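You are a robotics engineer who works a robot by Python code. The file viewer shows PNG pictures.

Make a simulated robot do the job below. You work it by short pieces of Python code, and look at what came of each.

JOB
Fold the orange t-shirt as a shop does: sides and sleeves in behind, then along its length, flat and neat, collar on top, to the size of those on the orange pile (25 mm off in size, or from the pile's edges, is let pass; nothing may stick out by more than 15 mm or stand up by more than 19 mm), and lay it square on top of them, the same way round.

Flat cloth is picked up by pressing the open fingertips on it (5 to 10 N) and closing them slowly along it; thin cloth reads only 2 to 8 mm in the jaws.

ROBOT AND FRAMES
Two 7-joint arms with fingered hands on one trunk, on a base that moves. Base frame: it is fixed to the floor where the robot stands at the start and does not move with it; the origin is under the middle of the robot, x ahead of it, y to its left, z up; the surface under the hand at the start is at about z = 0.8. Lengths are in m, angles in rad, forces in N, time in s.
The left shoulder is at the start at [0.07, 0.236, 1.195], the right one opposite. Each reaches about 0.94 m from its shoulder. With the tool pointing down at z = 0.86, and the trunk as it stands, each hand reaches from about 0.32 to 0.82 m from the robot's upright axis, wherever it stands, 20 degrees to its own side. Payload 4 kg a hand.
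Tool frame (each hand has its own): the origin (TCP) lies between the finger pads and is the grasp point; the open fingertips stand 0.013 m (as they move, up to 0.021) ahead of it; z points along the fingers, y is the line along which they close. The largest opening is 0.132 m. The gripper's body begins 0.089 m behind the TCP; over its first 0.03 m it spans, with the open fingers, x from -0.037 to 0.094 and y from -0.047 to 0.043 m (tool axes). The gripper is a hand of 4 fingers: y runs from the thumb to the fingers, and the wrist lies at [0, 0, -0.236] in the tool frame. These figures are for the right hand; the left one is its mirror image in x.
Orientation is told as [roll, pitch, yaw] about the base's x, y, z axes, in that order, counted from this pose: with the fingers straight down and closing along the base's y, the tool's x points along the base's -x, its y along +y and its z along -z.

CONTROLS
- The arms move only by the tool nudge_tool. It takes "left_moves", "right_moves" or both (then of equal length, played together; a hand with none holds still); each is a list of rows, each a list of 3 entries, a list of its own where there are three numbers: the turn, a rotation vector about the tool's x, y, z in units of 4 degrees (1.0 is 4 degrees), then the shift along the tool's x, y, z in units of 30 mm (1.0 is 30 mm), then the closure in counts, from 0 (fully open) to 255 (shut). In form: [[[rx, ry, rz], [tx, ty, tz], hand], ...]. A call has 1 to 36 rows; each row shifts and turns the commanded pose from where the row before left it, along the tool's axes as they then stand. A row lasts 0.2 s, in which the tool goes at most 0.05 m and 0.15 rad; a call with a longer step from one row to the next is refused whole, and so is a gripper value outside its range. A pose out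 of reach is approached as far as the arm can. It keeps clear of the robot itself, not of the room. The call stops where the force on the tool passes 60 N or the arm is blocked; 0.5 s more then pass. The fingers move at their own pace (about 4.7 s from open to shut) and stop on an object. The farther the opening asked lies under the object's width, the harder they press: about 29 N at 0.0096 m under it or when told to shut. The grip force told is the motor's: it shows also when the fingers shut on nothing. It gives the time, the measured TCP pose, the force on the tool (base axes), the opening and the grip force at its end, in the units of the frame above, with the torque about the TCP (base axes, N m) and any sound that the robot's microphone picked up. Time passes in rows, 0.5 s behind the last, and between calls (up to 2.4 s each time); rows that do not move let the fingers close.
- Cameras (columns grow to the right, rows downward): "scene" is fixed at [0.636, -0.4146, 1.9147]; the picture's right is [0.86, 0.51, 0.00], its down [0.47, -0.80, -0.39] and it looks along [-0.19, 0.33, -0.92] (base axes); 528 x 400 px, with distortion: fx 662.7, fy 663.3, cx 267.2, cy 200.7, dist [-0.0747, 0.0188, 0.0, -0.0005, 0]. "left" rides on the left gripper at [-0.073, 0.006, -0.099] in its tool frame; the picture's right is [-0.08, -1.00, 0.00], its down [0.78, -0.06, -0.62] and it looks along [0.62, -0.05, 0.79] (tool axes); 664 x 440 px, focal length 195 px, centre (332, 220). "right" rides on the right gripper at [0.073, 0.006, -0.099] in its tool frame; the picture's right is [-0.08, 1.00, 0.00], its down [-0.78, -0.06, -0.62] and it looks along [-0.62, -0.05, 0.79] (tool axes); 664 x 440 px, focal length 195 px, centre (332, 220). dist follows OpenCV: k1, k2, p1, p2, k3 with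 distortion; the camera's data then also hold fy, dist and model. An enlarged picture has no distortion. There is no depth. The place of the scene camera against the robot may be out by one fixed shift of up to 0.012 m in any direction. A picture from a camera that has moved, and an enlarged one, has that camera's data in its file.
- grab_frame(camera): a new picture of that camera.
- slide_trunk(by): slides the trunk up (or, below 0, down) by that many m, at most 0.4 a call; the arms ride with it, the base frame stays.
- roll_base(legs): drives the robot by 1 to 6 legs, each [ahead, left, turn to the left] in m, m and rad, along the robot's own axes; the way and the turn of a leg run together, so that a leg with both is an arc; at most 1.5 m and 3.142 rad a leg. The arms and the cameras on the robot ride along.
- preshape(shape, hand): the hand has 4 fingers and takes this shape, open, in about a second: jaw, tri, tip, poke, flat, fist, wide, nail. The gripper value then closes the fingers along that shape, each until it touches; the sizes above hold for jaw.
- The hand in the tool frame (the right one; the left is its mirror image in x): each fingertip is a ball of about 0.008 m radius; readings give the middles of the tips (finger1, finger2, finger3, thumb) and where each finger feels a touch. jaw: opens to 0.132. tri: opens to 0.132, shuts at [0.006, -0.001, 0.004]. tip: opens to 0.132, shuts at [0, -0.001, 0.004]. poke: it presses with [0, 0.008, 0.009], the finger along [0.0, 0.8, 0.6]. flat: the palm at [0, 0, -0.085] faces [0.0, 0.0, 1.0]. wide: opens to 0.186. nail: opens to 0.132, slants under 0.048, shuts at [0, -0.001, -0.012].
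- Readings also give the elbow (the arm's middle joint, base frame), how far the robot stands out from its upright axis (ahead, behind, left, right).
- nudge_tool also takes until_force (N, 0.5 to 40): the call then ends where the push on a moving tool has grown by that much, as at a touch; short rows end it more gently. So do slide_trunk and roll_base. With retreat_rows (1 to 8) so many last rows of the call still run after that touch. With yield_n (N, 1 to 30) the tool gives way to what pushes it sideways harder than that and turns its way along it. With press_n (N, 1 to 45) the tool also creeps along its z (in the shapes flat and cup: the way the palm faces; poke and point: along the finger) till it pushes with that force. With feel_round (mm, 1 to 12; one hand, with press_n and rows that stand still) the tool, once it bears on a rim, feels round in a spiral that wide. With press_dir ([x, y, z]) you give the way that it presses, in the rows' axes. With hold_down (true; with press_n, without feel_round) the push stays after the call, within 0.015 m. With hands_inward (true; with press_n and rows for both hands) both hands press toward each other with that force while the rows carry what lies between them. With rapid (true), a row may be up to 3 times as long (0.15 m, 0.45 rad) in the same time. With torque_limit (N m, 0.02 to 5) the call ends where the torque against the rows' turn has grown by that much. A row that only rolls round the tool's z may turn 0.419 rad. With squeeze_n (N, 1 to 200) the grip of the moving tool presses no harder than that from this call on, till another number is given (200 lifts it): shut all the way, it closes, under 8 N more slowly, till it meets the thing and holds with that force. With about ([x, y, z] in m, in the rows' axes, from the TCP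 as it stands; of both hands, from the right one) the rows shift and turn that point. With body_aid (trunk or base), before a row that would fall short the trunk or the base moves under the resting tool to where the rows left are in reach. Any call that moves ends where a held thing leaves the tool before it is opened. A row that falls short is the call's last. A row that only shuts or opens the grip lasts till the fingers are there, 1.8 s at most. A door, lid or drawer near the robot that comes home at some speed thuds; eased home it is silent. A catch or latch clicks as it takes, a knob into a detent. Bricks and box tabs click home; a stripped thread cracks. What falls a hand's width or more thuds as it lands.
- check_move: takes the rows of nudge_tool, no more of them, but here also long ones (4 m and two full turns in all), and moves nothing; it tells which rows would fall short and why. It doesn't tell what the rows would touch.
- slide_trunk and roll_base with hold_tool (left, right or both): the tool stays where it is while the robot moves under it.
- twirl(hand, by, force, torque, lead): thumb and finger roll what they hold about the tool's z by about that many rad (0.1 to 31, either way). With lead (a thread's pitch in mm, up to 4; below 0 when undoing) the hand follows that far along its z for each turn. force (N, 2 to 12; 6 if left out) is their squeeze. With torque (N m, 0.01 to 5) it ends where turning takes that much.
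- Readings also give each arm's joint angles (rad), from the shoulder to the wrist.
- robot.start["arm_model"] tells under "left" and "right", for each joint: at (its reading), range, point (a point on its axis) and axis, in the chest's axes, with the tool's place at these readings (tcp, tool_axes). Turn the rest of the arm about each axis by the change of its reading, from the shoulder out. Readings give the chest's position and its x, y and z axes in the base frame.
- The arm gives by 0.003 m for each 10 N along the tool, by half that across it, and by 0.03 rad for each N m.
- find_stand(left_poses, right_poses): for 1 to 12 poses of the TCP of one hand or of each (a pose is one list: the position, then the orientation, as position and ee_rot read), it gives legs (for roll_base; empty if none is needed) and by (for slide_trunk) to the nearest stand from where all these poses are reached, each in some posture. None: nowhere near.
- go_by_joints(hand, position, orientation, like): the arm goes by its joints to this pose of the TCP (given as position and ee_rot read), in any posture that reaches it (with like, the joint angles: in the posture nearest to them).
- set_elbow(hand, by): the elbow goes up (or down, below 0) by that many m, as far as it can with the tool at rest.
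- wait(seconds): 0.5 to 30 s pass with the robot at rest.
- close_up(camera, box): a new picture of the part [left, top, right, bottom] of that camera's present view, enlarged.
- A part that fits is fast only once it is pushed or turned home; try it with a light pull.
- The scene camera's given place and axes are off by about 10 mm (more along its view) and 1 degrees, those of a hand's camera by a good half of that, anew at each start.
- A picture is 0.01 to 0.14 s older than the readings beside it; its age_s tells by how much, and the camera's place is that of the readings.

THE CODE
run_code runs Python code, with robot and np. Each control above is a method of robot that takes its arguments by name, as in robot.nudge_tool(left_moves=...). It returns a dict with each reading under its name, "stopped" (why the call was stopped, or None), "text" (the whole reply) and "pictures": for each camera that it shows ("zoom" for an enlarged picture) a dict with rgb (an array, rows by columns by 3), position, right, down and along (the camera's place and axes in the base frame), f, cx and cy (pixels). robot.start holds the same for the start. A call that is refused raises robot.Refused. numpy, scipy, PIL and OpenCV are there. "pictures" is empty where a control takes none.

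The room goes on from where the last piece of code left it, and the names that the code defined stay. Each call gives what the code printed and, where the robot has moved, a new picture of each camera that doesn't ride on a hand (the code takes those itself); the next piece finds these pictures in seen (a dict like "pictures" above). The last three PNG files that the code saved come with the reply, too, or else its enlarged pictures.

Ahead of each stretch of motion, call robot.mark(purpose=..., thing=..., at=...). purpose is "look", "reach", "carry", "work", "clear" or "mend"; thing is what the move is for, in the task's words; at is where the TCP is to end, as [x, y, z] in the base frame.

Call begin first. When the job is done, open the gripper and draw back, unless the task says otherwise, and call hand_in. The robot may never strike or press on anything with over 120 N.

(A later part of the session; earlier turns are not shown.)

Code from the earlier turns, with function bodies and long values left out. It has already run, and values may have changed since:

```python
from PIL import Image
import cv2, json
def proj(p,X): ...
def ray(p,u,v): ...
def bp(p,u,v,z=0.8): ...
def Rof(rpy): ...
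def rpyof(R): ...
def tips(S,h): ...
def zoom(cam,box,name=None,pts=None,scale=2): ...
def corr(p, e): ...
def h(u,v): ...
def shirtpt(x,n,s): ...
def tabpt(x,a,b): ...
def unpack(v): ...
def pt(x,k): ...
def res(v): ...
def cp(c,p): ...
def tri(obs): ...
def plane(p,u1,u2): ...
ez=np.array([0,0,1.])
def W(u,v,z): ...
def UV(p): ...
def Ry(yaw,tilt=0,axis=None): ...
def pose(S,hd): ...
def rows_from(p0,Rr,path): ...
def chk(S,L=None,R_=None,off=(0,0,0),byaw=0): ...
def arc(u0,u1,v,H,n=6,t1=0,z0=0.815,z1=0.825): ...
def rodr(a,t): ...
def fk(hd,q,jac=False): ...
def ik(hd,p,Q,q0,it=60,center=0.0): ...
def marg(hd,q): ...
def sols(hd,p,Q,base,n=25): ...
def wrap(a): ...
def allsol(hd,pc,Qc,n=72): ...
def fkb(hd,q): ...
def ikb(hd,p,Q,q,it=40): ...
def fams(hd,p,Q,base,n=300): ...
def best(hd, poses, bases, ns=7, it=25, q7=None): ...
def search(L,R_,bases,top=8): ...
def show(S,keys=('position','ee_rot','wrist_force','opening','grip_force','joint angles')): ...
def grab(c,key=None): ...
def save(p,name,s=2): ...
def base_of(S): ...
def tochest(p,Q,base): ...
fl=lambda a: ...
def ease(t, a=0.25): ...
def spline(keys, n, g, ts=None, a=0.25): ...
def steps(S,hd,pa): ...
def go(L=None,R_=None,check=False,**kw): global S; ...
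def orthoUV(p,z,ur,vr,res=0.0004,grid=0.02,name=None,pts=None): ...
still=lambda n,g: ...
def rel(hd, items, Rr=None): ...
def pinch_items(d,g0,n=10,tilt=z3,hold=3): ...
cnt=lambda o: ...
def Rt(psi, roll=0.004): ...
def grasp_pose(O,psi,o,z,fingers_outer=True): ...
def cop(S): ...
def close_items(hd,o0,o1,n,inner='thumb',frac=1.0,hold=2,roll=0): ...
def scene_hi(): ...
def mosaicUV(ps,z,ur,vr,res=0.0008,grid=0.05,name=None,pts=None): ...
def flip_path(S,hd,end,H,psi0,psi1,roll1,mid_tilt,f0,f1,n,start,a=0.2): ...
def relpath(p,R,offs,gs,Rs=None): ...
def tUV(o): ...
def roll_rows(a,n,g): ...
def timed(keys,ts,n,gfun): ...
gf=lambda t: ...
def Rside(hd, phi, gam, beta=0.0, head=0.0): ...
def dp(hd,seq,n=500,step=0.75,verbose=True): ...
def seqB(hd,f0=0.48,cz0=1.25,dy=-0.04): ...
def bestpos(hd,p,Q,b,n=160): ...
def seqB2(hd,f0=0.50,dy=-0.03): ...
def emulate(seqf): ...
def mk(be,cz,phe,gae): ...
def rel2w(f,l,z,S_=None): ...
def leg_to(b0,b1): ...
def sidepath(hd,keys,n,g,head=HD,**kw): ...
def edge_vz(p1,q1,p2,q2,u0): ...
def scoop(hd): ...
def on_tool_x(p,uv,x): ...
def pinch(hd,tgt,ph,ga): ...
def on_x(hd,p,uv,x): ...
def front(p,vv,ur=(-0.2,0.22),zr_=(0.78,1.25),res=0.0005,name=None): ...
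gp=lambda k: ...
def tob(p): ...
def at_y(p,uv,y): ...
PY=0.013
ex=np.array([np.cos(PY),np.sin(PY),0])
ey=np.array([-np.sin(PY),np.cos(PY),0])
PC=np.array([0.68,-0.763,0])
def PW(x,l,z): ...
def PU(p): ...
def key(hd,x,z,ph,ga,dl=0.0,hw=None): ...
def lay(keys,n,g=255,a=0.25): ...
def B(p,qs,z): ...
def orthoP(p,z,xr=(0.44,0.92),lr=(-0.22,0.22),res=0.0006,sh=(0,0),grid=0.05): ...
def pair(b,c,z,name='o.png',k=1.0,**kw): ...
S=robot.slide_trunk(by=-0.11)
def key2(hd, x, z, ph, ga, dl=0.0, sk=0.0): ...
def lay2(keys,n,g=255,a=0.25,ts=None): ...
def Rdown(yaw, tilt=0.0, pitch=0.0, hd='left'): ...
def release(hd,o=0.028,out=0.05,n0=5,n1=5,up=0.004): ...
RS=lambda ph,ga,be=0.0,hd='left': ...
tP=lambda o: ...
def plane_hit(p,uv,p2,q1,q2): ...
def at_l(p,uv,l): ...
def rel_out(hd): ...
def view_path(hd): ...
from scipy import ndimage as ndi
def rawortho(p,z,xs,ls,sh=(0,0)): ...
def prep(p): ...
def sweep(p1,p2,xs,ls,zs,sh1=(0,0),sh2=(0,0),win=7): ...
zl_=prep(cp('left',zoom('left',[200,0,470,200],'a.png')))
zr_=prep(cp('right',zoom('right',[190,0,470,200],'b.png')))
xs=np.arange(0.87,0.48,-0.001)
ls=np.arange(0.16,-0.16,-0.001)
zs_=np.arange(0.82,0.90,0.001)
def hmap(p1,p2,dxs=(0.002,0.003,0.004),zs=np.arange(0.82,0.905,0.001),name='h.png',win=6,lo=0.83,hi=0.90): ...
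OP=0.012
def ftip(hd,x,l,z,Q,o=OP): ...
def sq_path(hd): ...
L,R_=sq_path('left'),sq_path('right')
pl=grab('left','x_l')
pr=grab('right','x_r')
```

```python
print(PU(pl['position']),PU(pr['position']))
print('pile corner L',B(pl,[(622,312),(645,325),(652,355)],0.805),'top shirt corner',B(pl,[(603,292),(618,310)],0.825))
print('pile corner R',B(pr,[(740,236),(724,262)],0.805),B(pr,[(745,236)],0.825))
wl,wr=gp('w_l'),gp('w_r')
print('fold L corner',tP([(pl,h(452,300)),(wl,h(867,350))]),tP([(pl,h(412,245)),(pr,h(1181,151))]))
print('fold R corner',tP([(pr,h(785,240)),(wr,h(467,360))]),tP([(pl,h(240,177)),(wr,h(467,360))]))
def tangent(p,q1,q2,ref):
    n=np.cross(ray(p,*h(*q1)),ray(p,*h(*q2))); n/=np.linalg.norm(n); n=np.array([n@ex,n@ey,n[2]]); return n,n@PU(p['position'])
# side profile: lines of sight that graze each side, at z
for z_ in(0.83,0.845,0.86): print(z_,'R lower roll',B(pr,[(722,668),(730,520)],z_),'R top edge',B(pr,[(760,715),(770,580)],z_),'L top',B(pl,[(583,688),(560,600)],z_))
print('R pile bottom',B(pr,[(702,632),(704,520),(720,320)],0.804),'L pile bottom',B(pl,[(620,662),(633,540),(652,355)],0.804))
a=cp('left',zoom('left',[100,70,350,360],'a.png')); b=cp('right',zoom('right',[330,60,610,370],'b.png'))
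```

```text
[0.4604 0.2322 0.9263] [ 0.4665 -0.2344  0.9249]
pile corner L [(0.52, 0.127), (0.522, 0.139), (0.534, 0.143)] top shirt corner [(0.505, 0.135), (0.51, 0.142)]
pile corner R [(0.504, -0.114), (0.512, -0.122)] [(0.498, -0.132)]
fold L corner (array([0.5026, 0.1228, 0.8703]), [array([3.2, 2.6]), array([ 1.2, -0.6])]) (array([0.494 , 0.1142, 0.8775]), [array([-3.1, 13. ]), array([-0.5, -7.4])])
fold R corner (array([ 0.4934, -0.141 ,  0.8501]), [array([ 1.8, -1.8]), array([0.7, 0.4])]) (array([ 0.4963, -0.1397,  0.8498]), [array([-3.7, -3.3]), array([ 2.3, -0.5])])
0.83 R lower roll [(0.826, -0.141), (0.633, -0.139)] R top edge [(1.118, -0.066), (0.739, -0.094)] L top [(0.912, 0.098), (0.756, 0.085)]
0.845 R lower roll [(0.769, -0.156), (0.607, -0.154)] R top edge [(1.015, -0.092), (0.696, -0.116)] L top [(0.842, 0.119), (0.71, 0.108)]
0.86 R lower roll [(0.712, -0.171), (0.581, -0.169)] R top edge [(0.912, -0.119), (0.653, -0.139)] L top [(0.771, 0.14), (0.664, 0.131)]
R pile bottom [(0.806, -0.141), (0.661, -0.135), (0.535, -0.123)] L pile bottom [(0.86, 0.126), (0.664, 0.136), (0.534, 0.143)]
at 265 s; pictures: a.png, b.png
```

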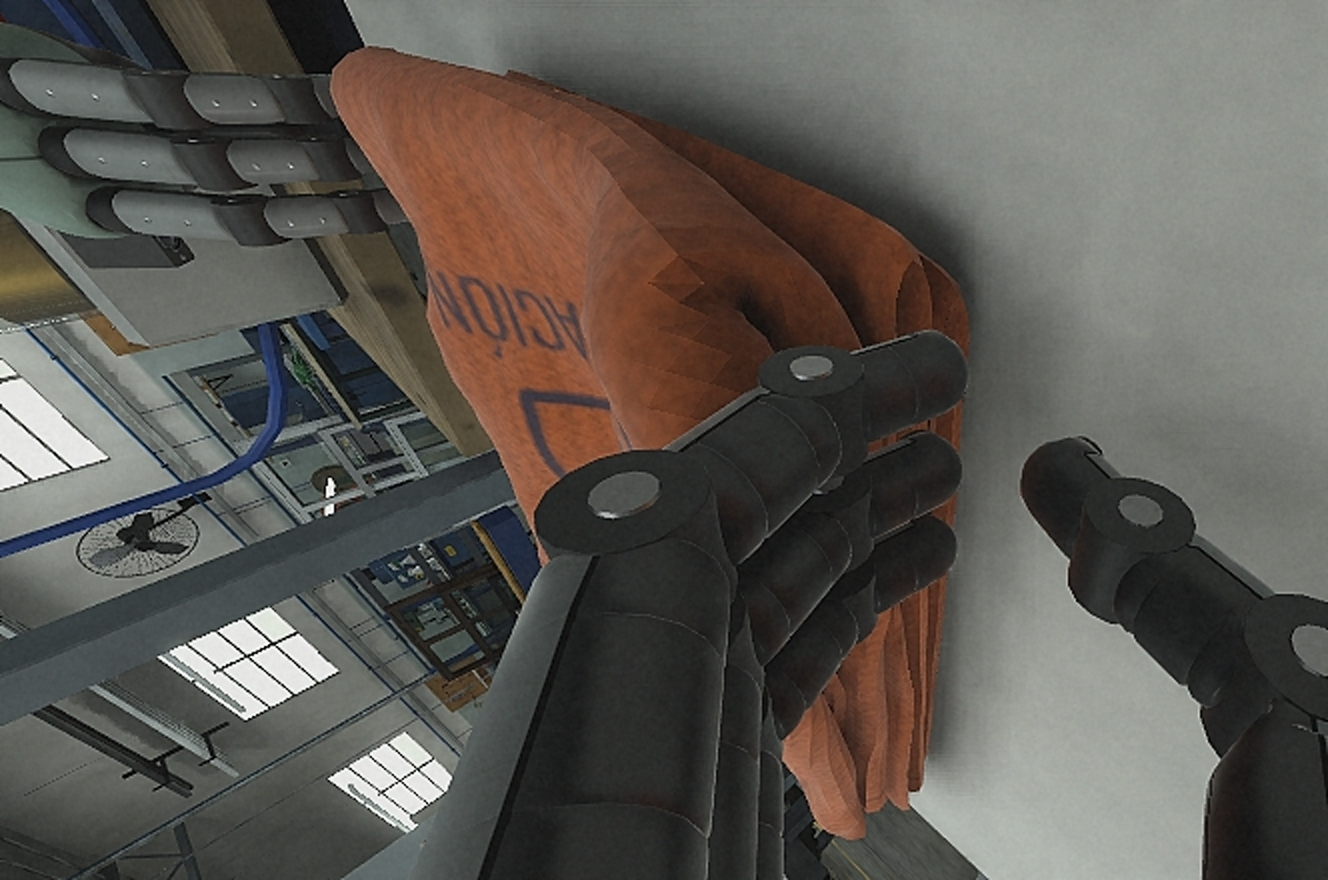

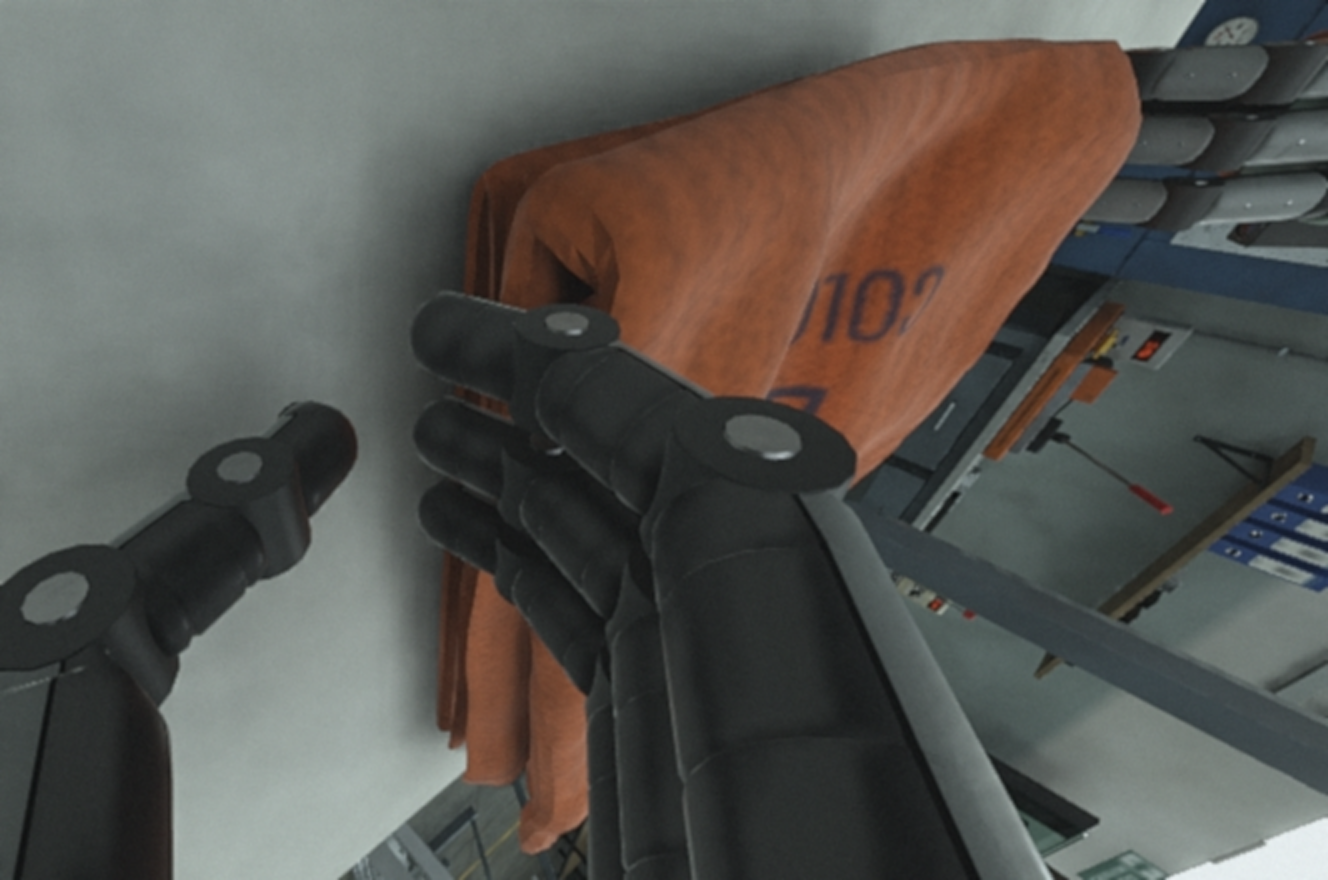

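```python
pl=grab('left','c1l'); pr=grab('right','c1r'); save(pl,'l.png'); save(pr,'r.png')
show(S)
for hd in('left','right'):
    print(hd,np.round([PU(t) for t in tips(S,hd)],4)); print(np.round(pose(S,hd)[1],3), PU(pose(S,hd)[0]))
print(PC,ex,ey,PY)
```

```text
t 265.2 stopped None base [0.1778, -0.7648, 0.012] chest [0.1835, -0.7615, 1.3449]
  left uv [-0.0027 -0.5807  0.8492] {'position': [0.5368, -0.5804, 0.8492], 'ee_rot': [0.632, -0.002, -3.124], 'wrist_force': [0.0, 0.1, -0.4], 'opening': 0.0125, 'grip_force': 0.1, 'joint angles': [0.913, 1.189, -1.623, 2.012, -0.641, 0.023, 0.606]}
  right uv [ 0.0133 -0.95    0.8483] {'position': [0.5421, -0.95, 0.8483], 'ee_rot': [0.63, -0.002, 0.007], 'wrist_force': [0.6, 0.4, 0.3], 'opening': 0.0107, 'grip_force': 0.0, 'joint angles': [0.878, 1.215, -1.58, 1.995, -0.661, 0.051, 0.571]}
  extra {"left joints allow a turn about the tool's z of": [3.665, -2.443], "right joints allow a turn about the tool's z of": [2.443, -3.665]}
left [[0.5165 0.1703 0.8532]
 [0.5391 0.1706 0.8533]
 [0.562  0.1707 0.854 ]
 [0.5387 0.1945 0.8365]]
[[ 1.     0.015  0.009]
 [ 0.018 -0.807 -0.591]
 [-0.002  0.591 -0.807]] [0.5392 0.1844 0.8492]
right [[ 0.5162 -0.1702  0.8525]
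 [ 0.5392 -0.171   0.8527]
 [ 0.5621 -0.1715  0.8536]
 [ 0.5394 -0.1948  0.8361]]
[[-1.    -0.007 -0.003]
 [-0.007  0.808  0.589]
 [-0.002  0.589 -0.808]] [ 0.5397 -0.1852  0.8483]
[ 0.68  -0.763  0.   ] [0.9999 0.013  0.    ] [-0.013   0.9999  0.    ] 0.013
at 265 s; pictures: l.png, r.png
```

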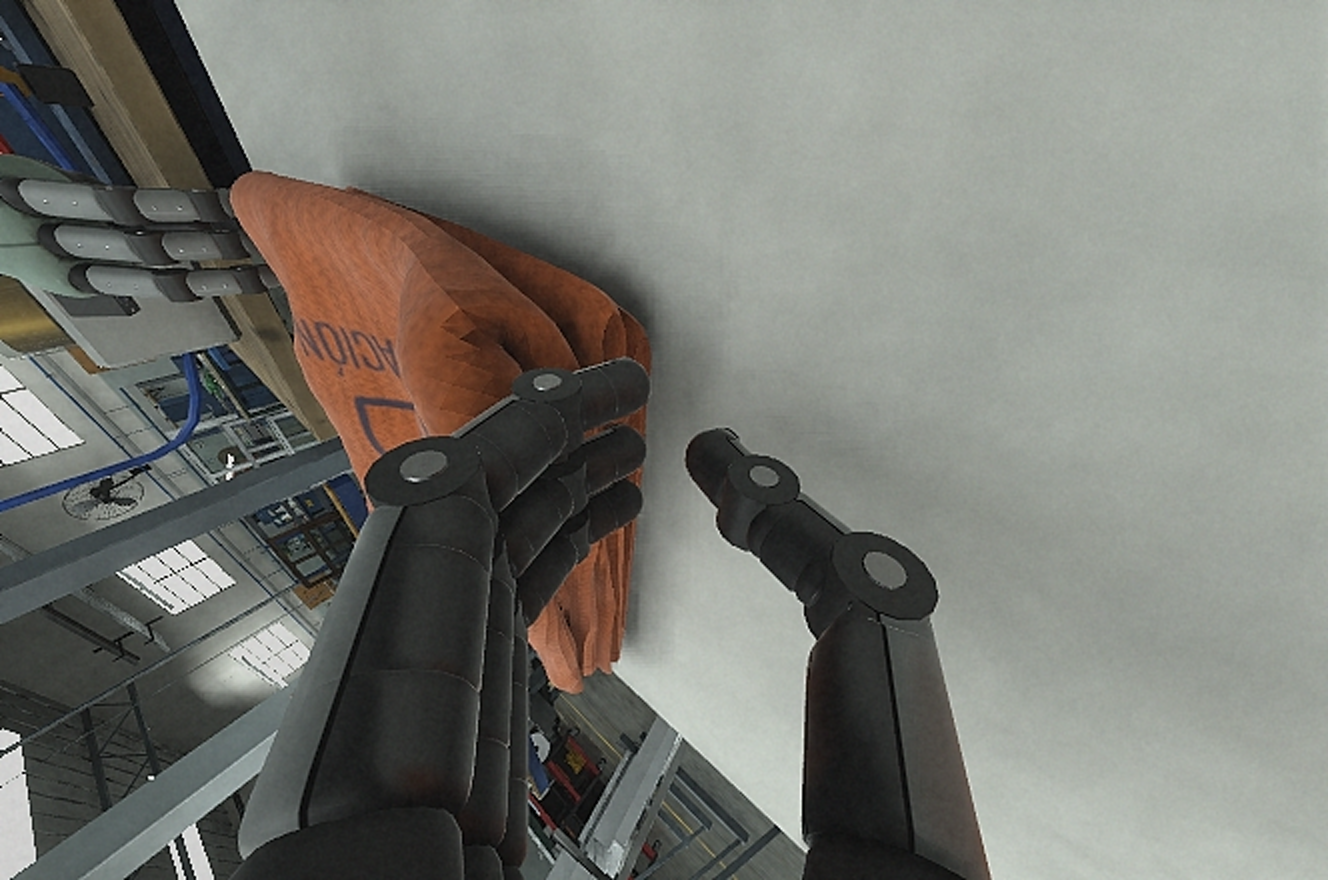

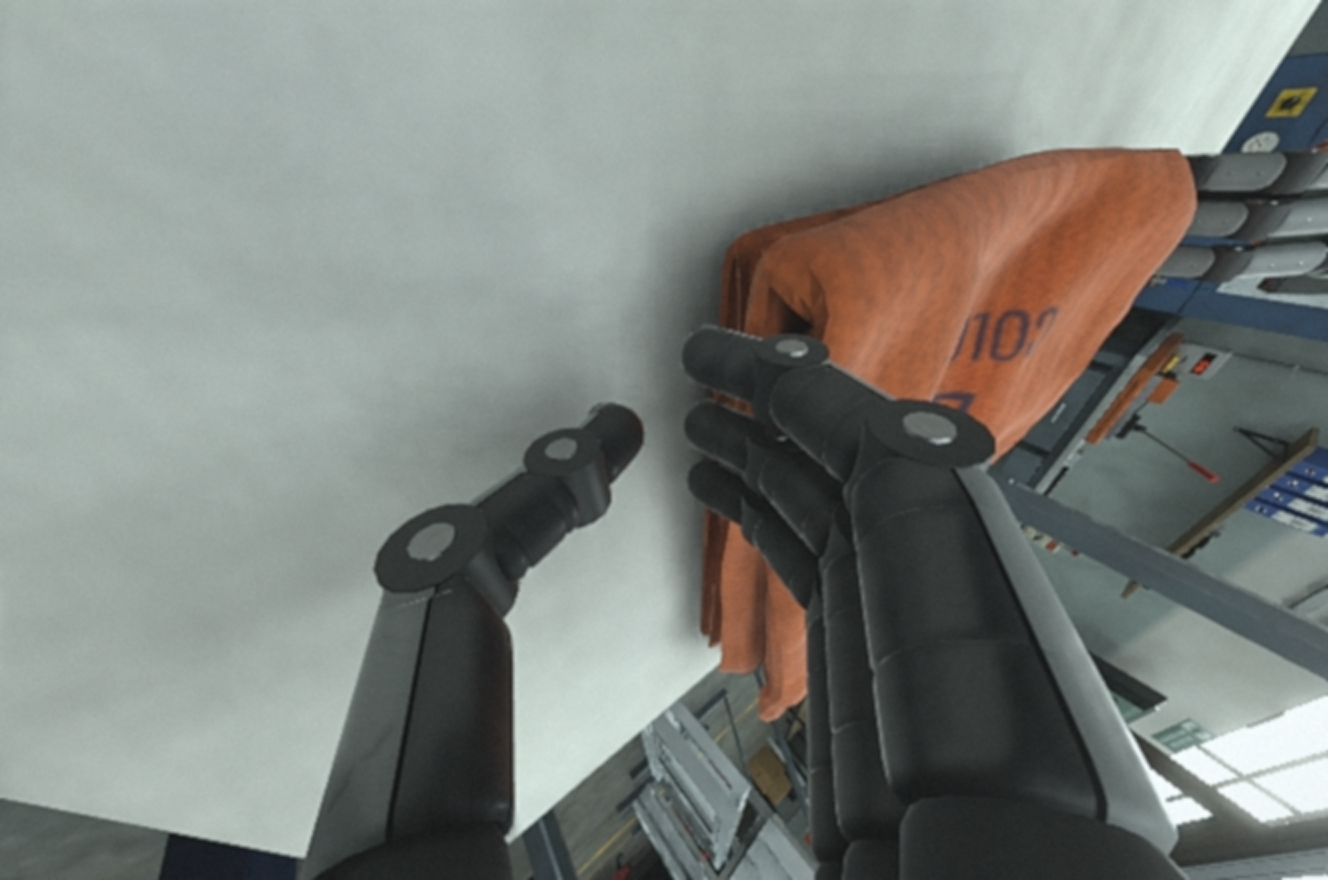

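```python
gC=cnt(OP)
QL=RS(0,54,0,'left'); QR=RS(0,54,0,'right')
kl=[pose(S,'left'),ftip('left',0.541,0.142,0.848,QL)]; kr=[pose(S,'right'),ftip('right',0.541,-0.144,0.847,QR)]
robot.mark(purpose='work',thing='orange t-shirt',at=fl(kr[-1][0]))
go(spline(kl,6,gC),spline(kr,6,gC))
pl=grab('left','c2l'); pr=grab('right','c2r'); save(pl,'l.png'); save(pr,'r.png')
for hd in('left','right'): print(hd,np.round([PU(t) for t in tips(S,hd)],4))
cop(S)
```

```text
t 266.9 stopped None base [0.1778, -0.7648, 0.012] chest [0.1834, -0.7614, 1.3452]
  left uv [-0.0001 -0.6083  0.8434] {'position': [0.5386, -0.608, 0.8434], 'ee_rot': [0.634, -0.003, -3.133], 'wrist_force': [-0.2, 0.5, -0.4], 'opening': 0.0125, 'grip_force': 0.0, 'joint angles': [0.901, 1.119, -1.618, 2.005, -0.642, -0.026, 0.635]}
  right uv [ 0.0133 -0.9231  0.8438] {'position': [0.5429, -0.9231, 0.8438], 'ee_rot': [0.63, 0.0, 0.016], 'wrist_force': [0.9, 0.2, 0.4], 'opening': 0.0107, 'grip_force': 0.0, 'joint angles': [0.908, 1.15, -1.623, 1.997, -0.644, 0.005, 0.607]}
  extra {"left joints allow a turn about the tool's z of": [3.665, -2.443], "right joints allow a turn about the tool's z of": [2.443, -3.665]}
left [[0.5178 0.1429 0.8475]
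 [0.5404 0.143  0.8475]
 [0.5633 0.1429 0.8482]
 [0.5402 0.1668 0.8307]]
right [[ 0.5172 -0.1435  0.8481]
 [ 0.5402 -0.1441  0.8482]
 [ 0.5631 -0.1444  0.8491]
 [ 0.5407 -0.168   0.8316]]
left F tool [-0.2 -0.6  0. ] centre of pressure x,y(+ = fingers) [0.06  0.177] [[-0.0228, 0.0137, 0.0051], [-0.0002, 0.0136, 0.0049], [0.0227, 0.014, 0.0043], [-0.0004, -0.0156, 0.0043]] {}
right F tool [-0.9  0.4 -0.2] centre of pressure x,y(+ = fingers) [ 0.35  -0.145] [[0.0236, 0.0145, 0.0053], [0.0006, 0.0141, 0.0048], [-0.0223, 0.0143, 0.0039], [0.0002, -0.015, 0.0042]] {}
at 267 s; pictures: scene, l.png, r.png
```

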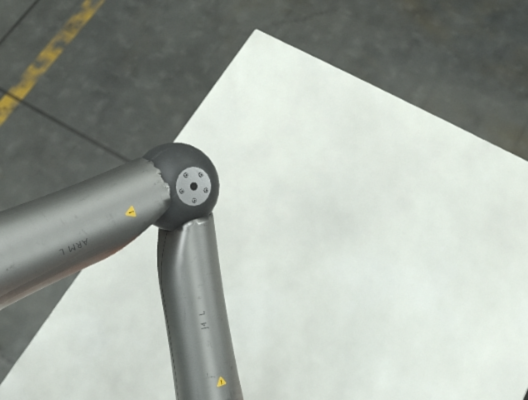

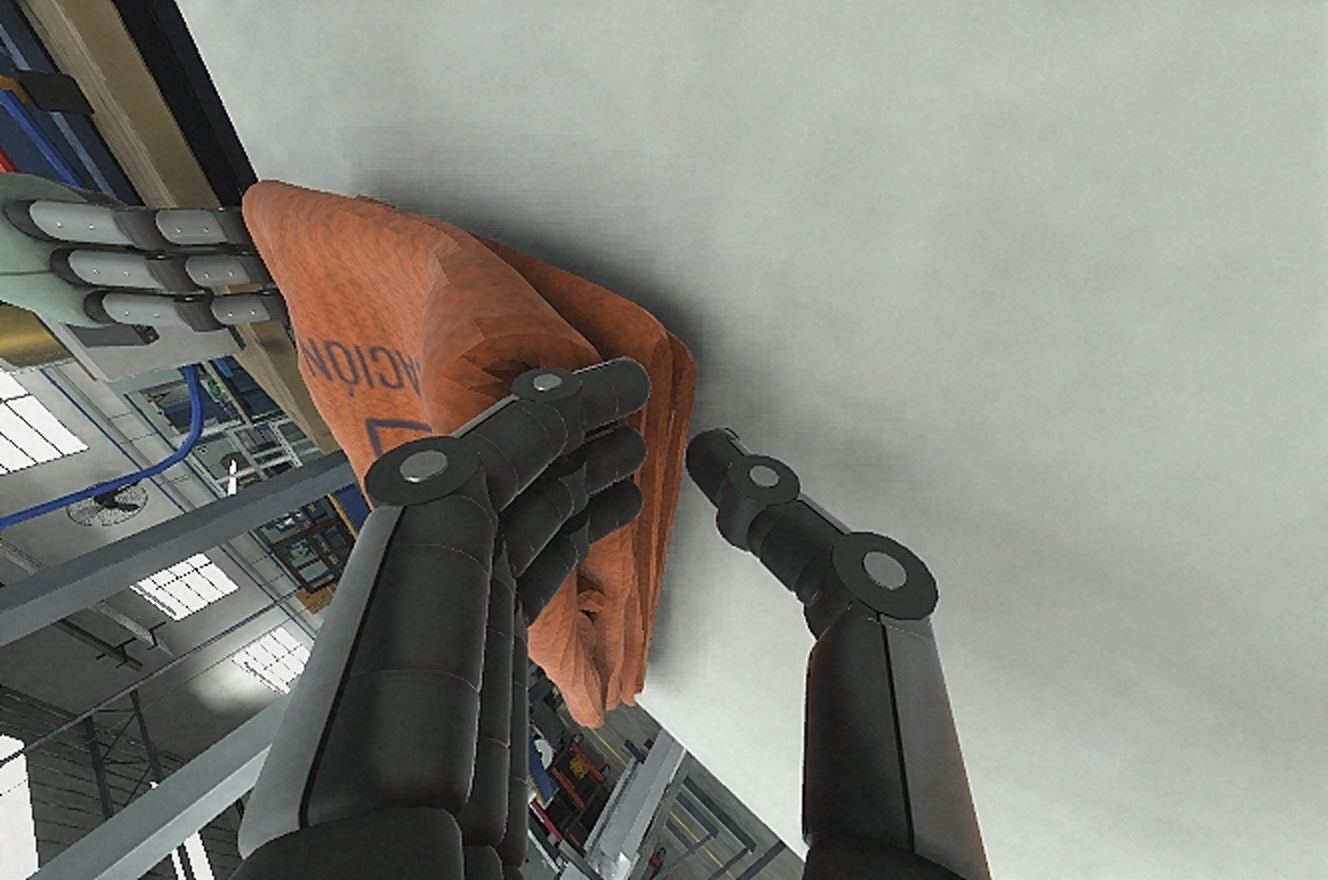

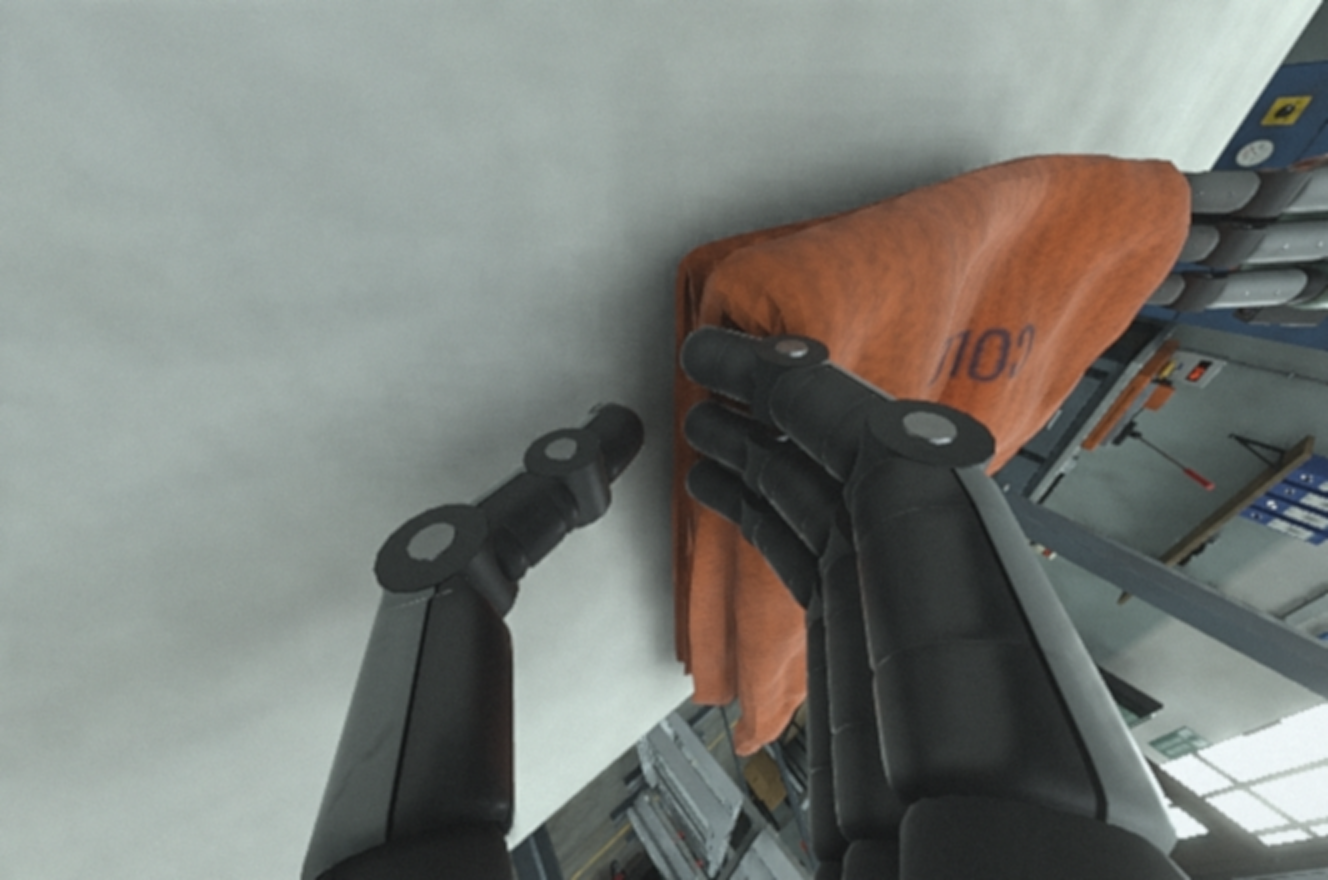

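```python
zl=cp('left',zoom('left',[180,90,400,250],'l.png')); zr=cp('right',zoom('right',[280,90,500,250],'r.png'))
zr2=cp('right',zoom('right',[290,220,480,390],'r2.png'))
```

```text
at 267 s; pictures: l.png, r.png, r2.png
```

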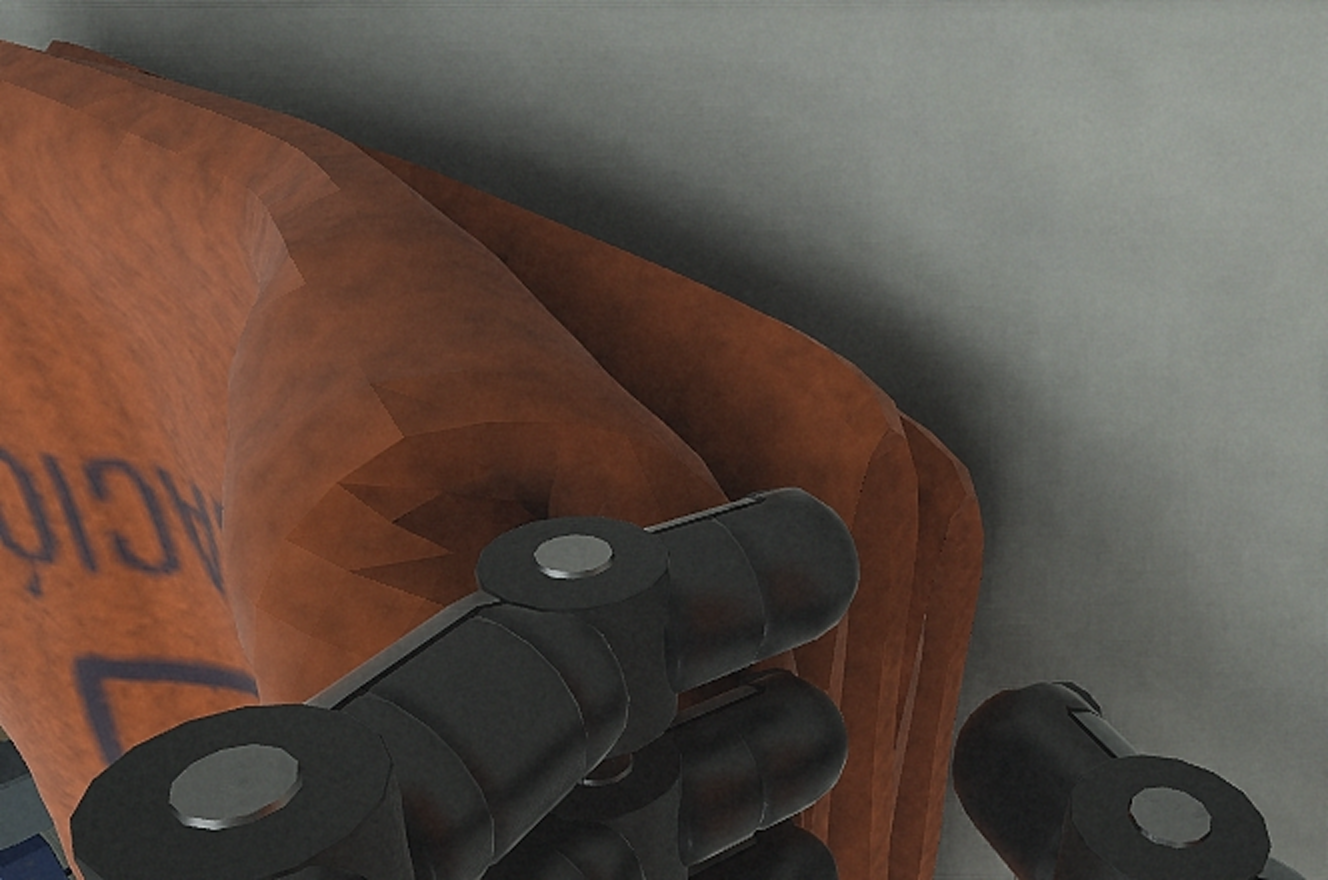

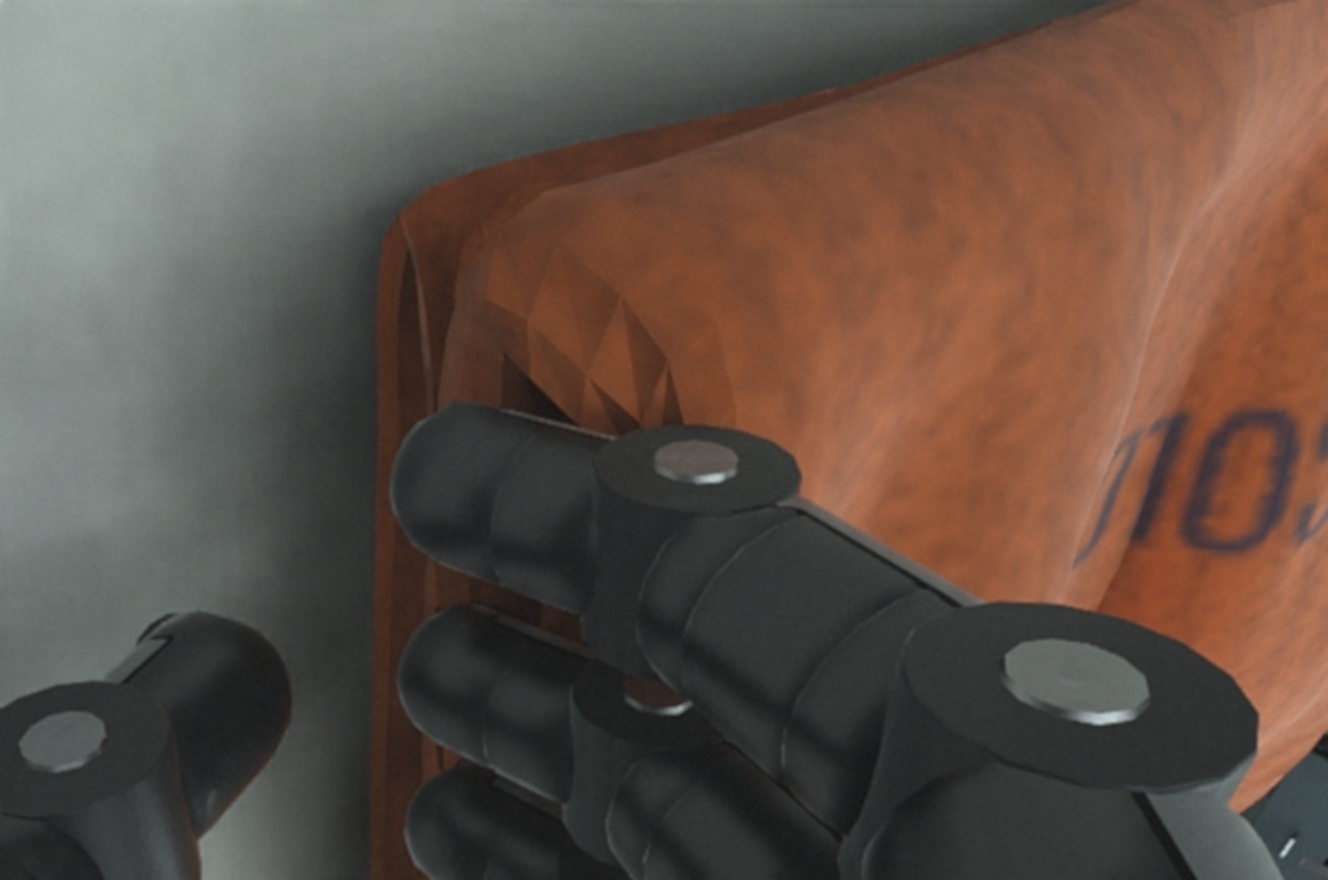

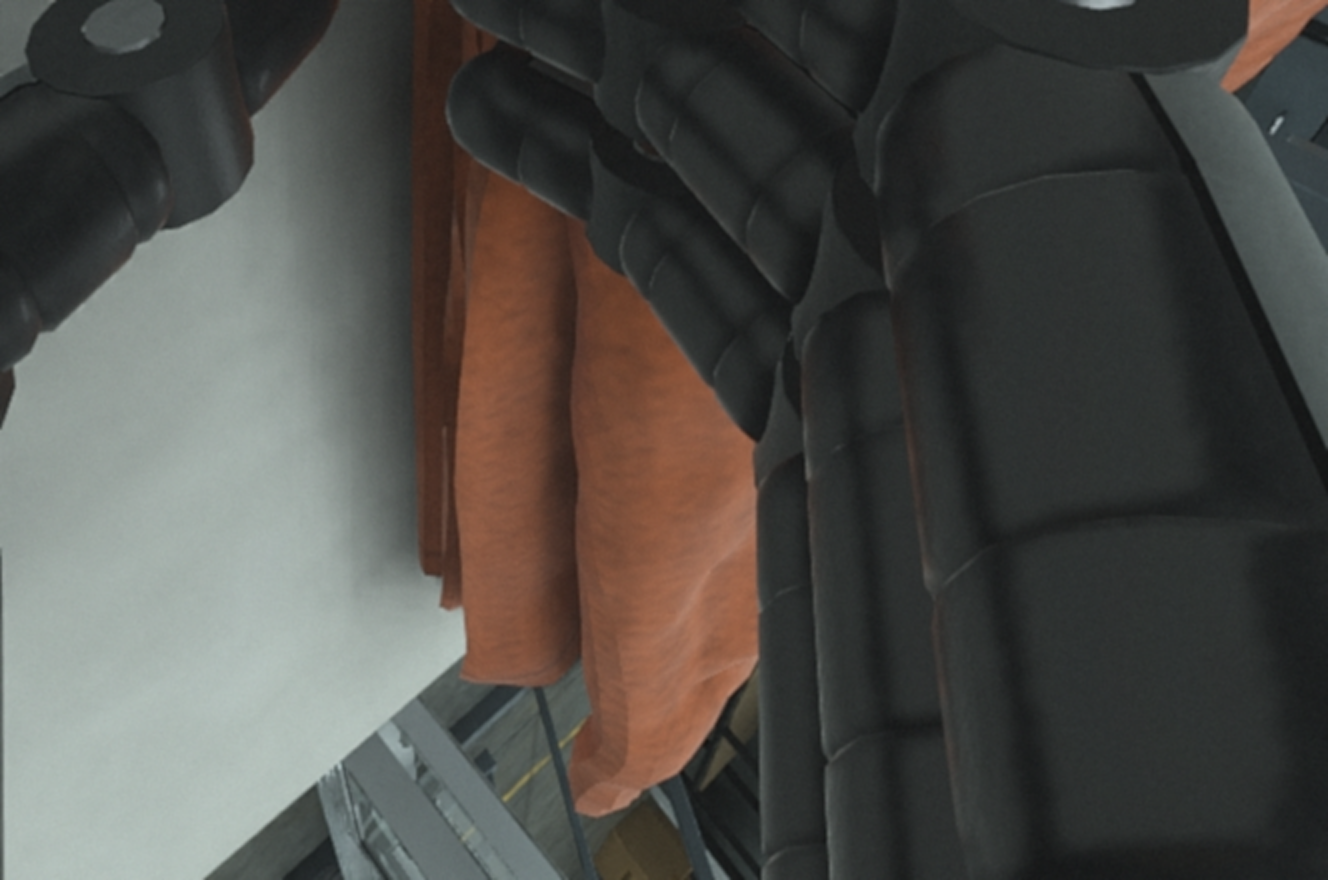

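```python
kl=[pose(S,'left'),ftip('left',0.66,0.142,0.848,QL)]; kr=[pose(S,'right'),ftip('right',0.66,-0.145,0.845,QR)]
robot.mark(purpose='work',thing='orange t-shirt',at=fl(kr[-1][0]))
go(spline(kl,10,gC),spline(kr,10,gC))
pl=grab('left','c3l'); pr=grab('right','c3r'); save(pl,'l.png'); save(pr,'r.png')
for hd in('left','right'): print(hd,np.round([PU(t) for t in tips(S,hd)],4))
zr=cp('right',zoom('right',[280,20,560,220],'r2.png'))
```

```text
t 269.5 stopped None base [0.1778, -0.7648, 0.012] chest [0.184, -0.7616, 1.3452]
  left uv [ 0.1191 -0.6046  0.845 ] {'position': [0.6578, -0.6078, 0.845], 'ee_rot': [0.621, 0.0, -3.133], 'wrist_force': [-0.4, 0.2, -0.4], 'opening': 0.0125, 'grip_force': 0.0, 'joint angles': [1.018, 0.909, -1.548, 1.653, -0.796, 0.141, 0.618]}
  right uv [ 0.1333 -0.9191  0.8411] {'position': [0.6629, -0.9226, 0.8411], 'ee_rot': [0.628, -0.002, 0.017], 'wrist_force': [0.9, 0.6, 0.6], 'opening': 0.0107, 'grip_force': 0.0, 'joint angles': [1.018, 0.932, -1.555, 1.623, -0.791, 0.183, 0.578]}
  extra {"left joints allow a turn about the tool's z of": [4.014, -2.618], "right joints allow a turn about the tool's z of": [2.618, -3.84]}
left [[0.637  0.1415 0.8488]
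 [0.6596 0.1416 0.8489]
 [0.6825 0.1415 0.8496]
 [0.6595 0.1657 0.8324]]
right [[ 0.6372 -0.1446  0.8453]
 [ 0.6602 -0.1451  0.8455]
 [ 0.6831 -0.1454  0.8464]
 [ 0.6607 -0.169   0.8289]]
at 269 s; pictures: scene, l.png, r.png, r2.png
```

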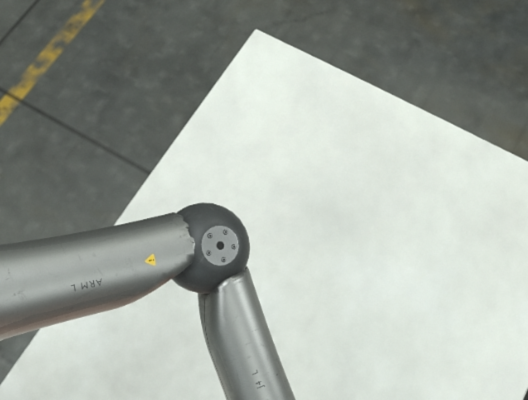

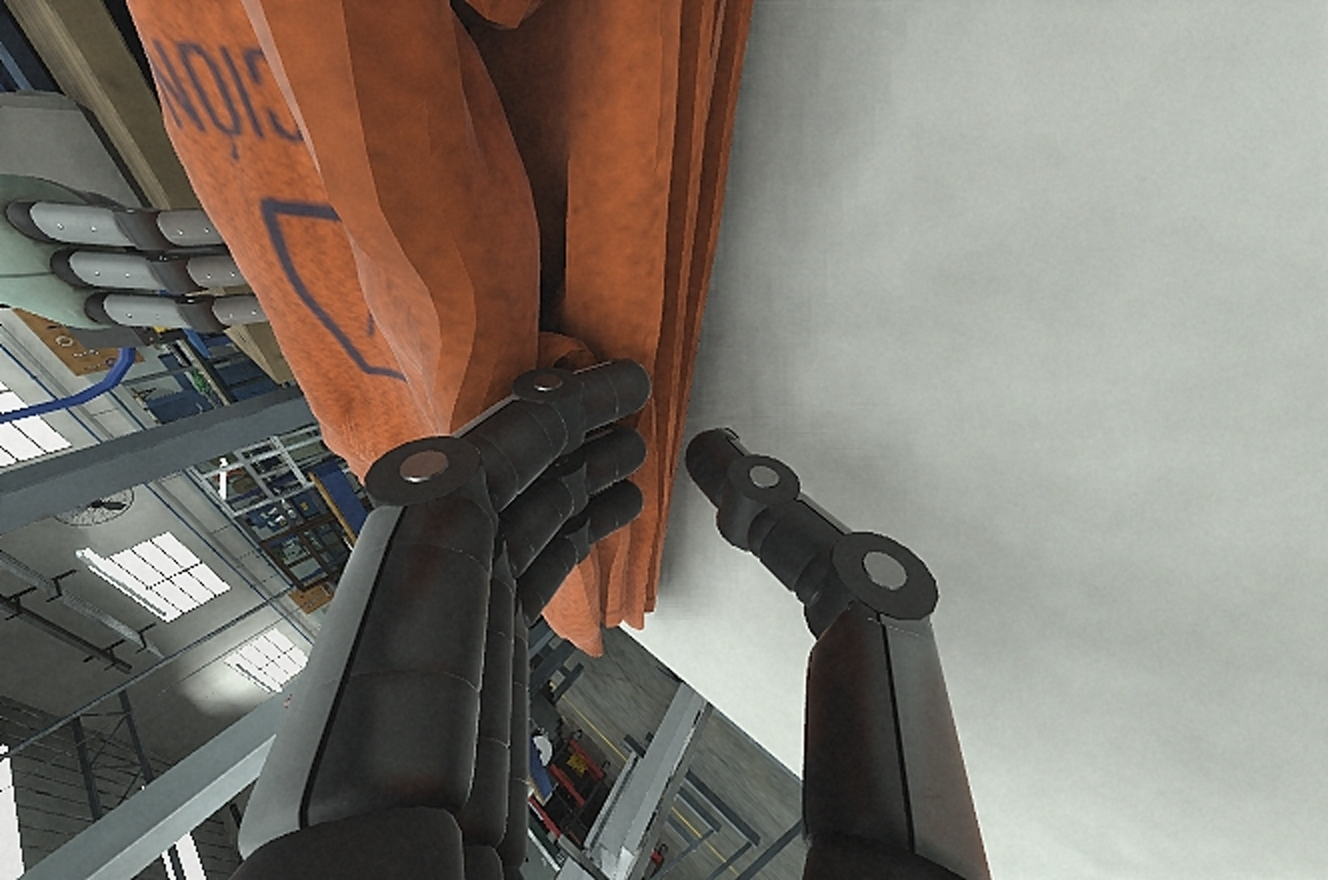

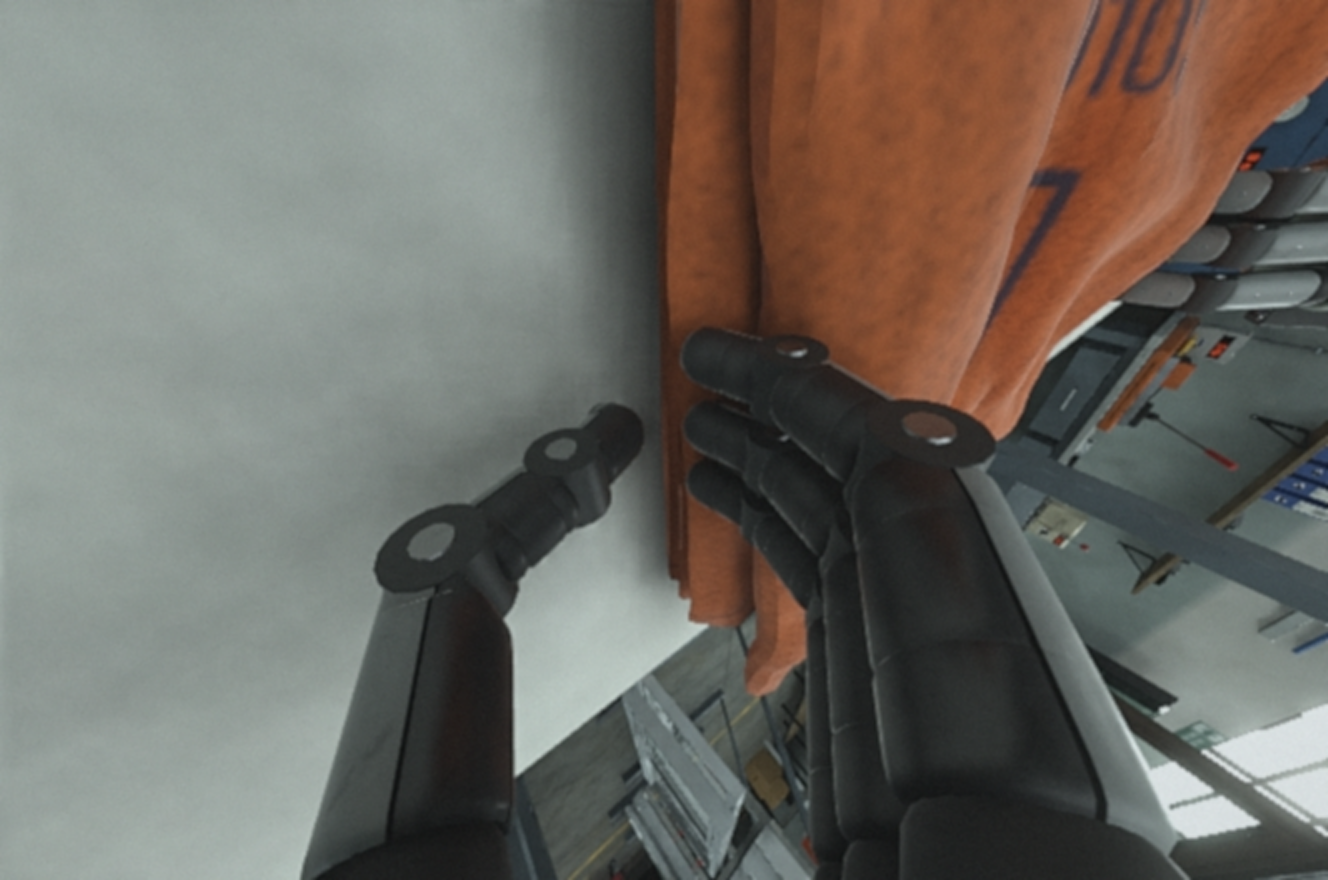

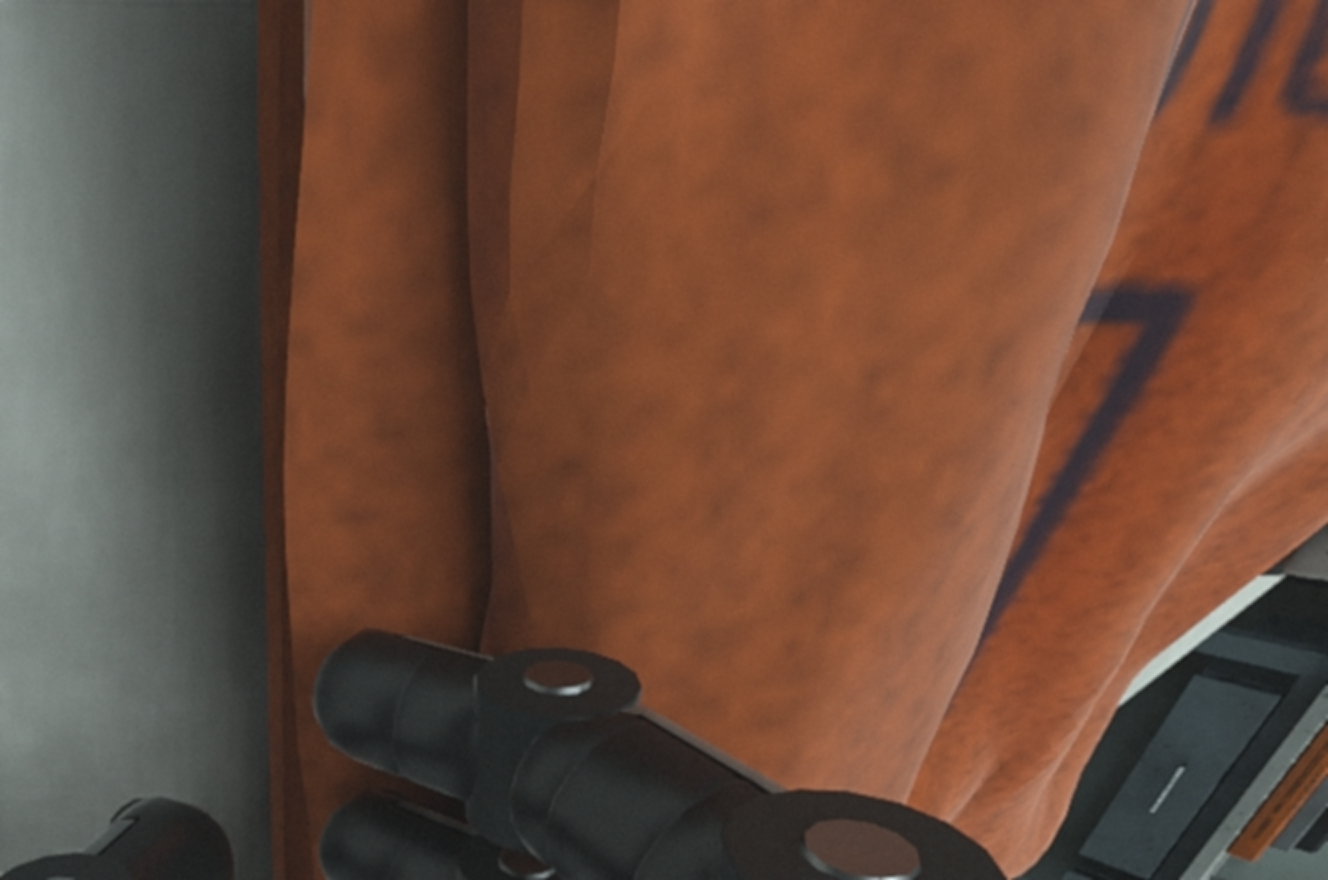

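```python
zl=cp('left',zoom('left',[160,0,400,220],'l.png')); zl2=cp('left',zoom('left',[230,140,360,230],'l2.png')); zl3=cp('left',zoom('left',[230,230,380,340],'l3.png'))
```

```text
at 269 s; pictures: l.png, l2.png, l3.png
```

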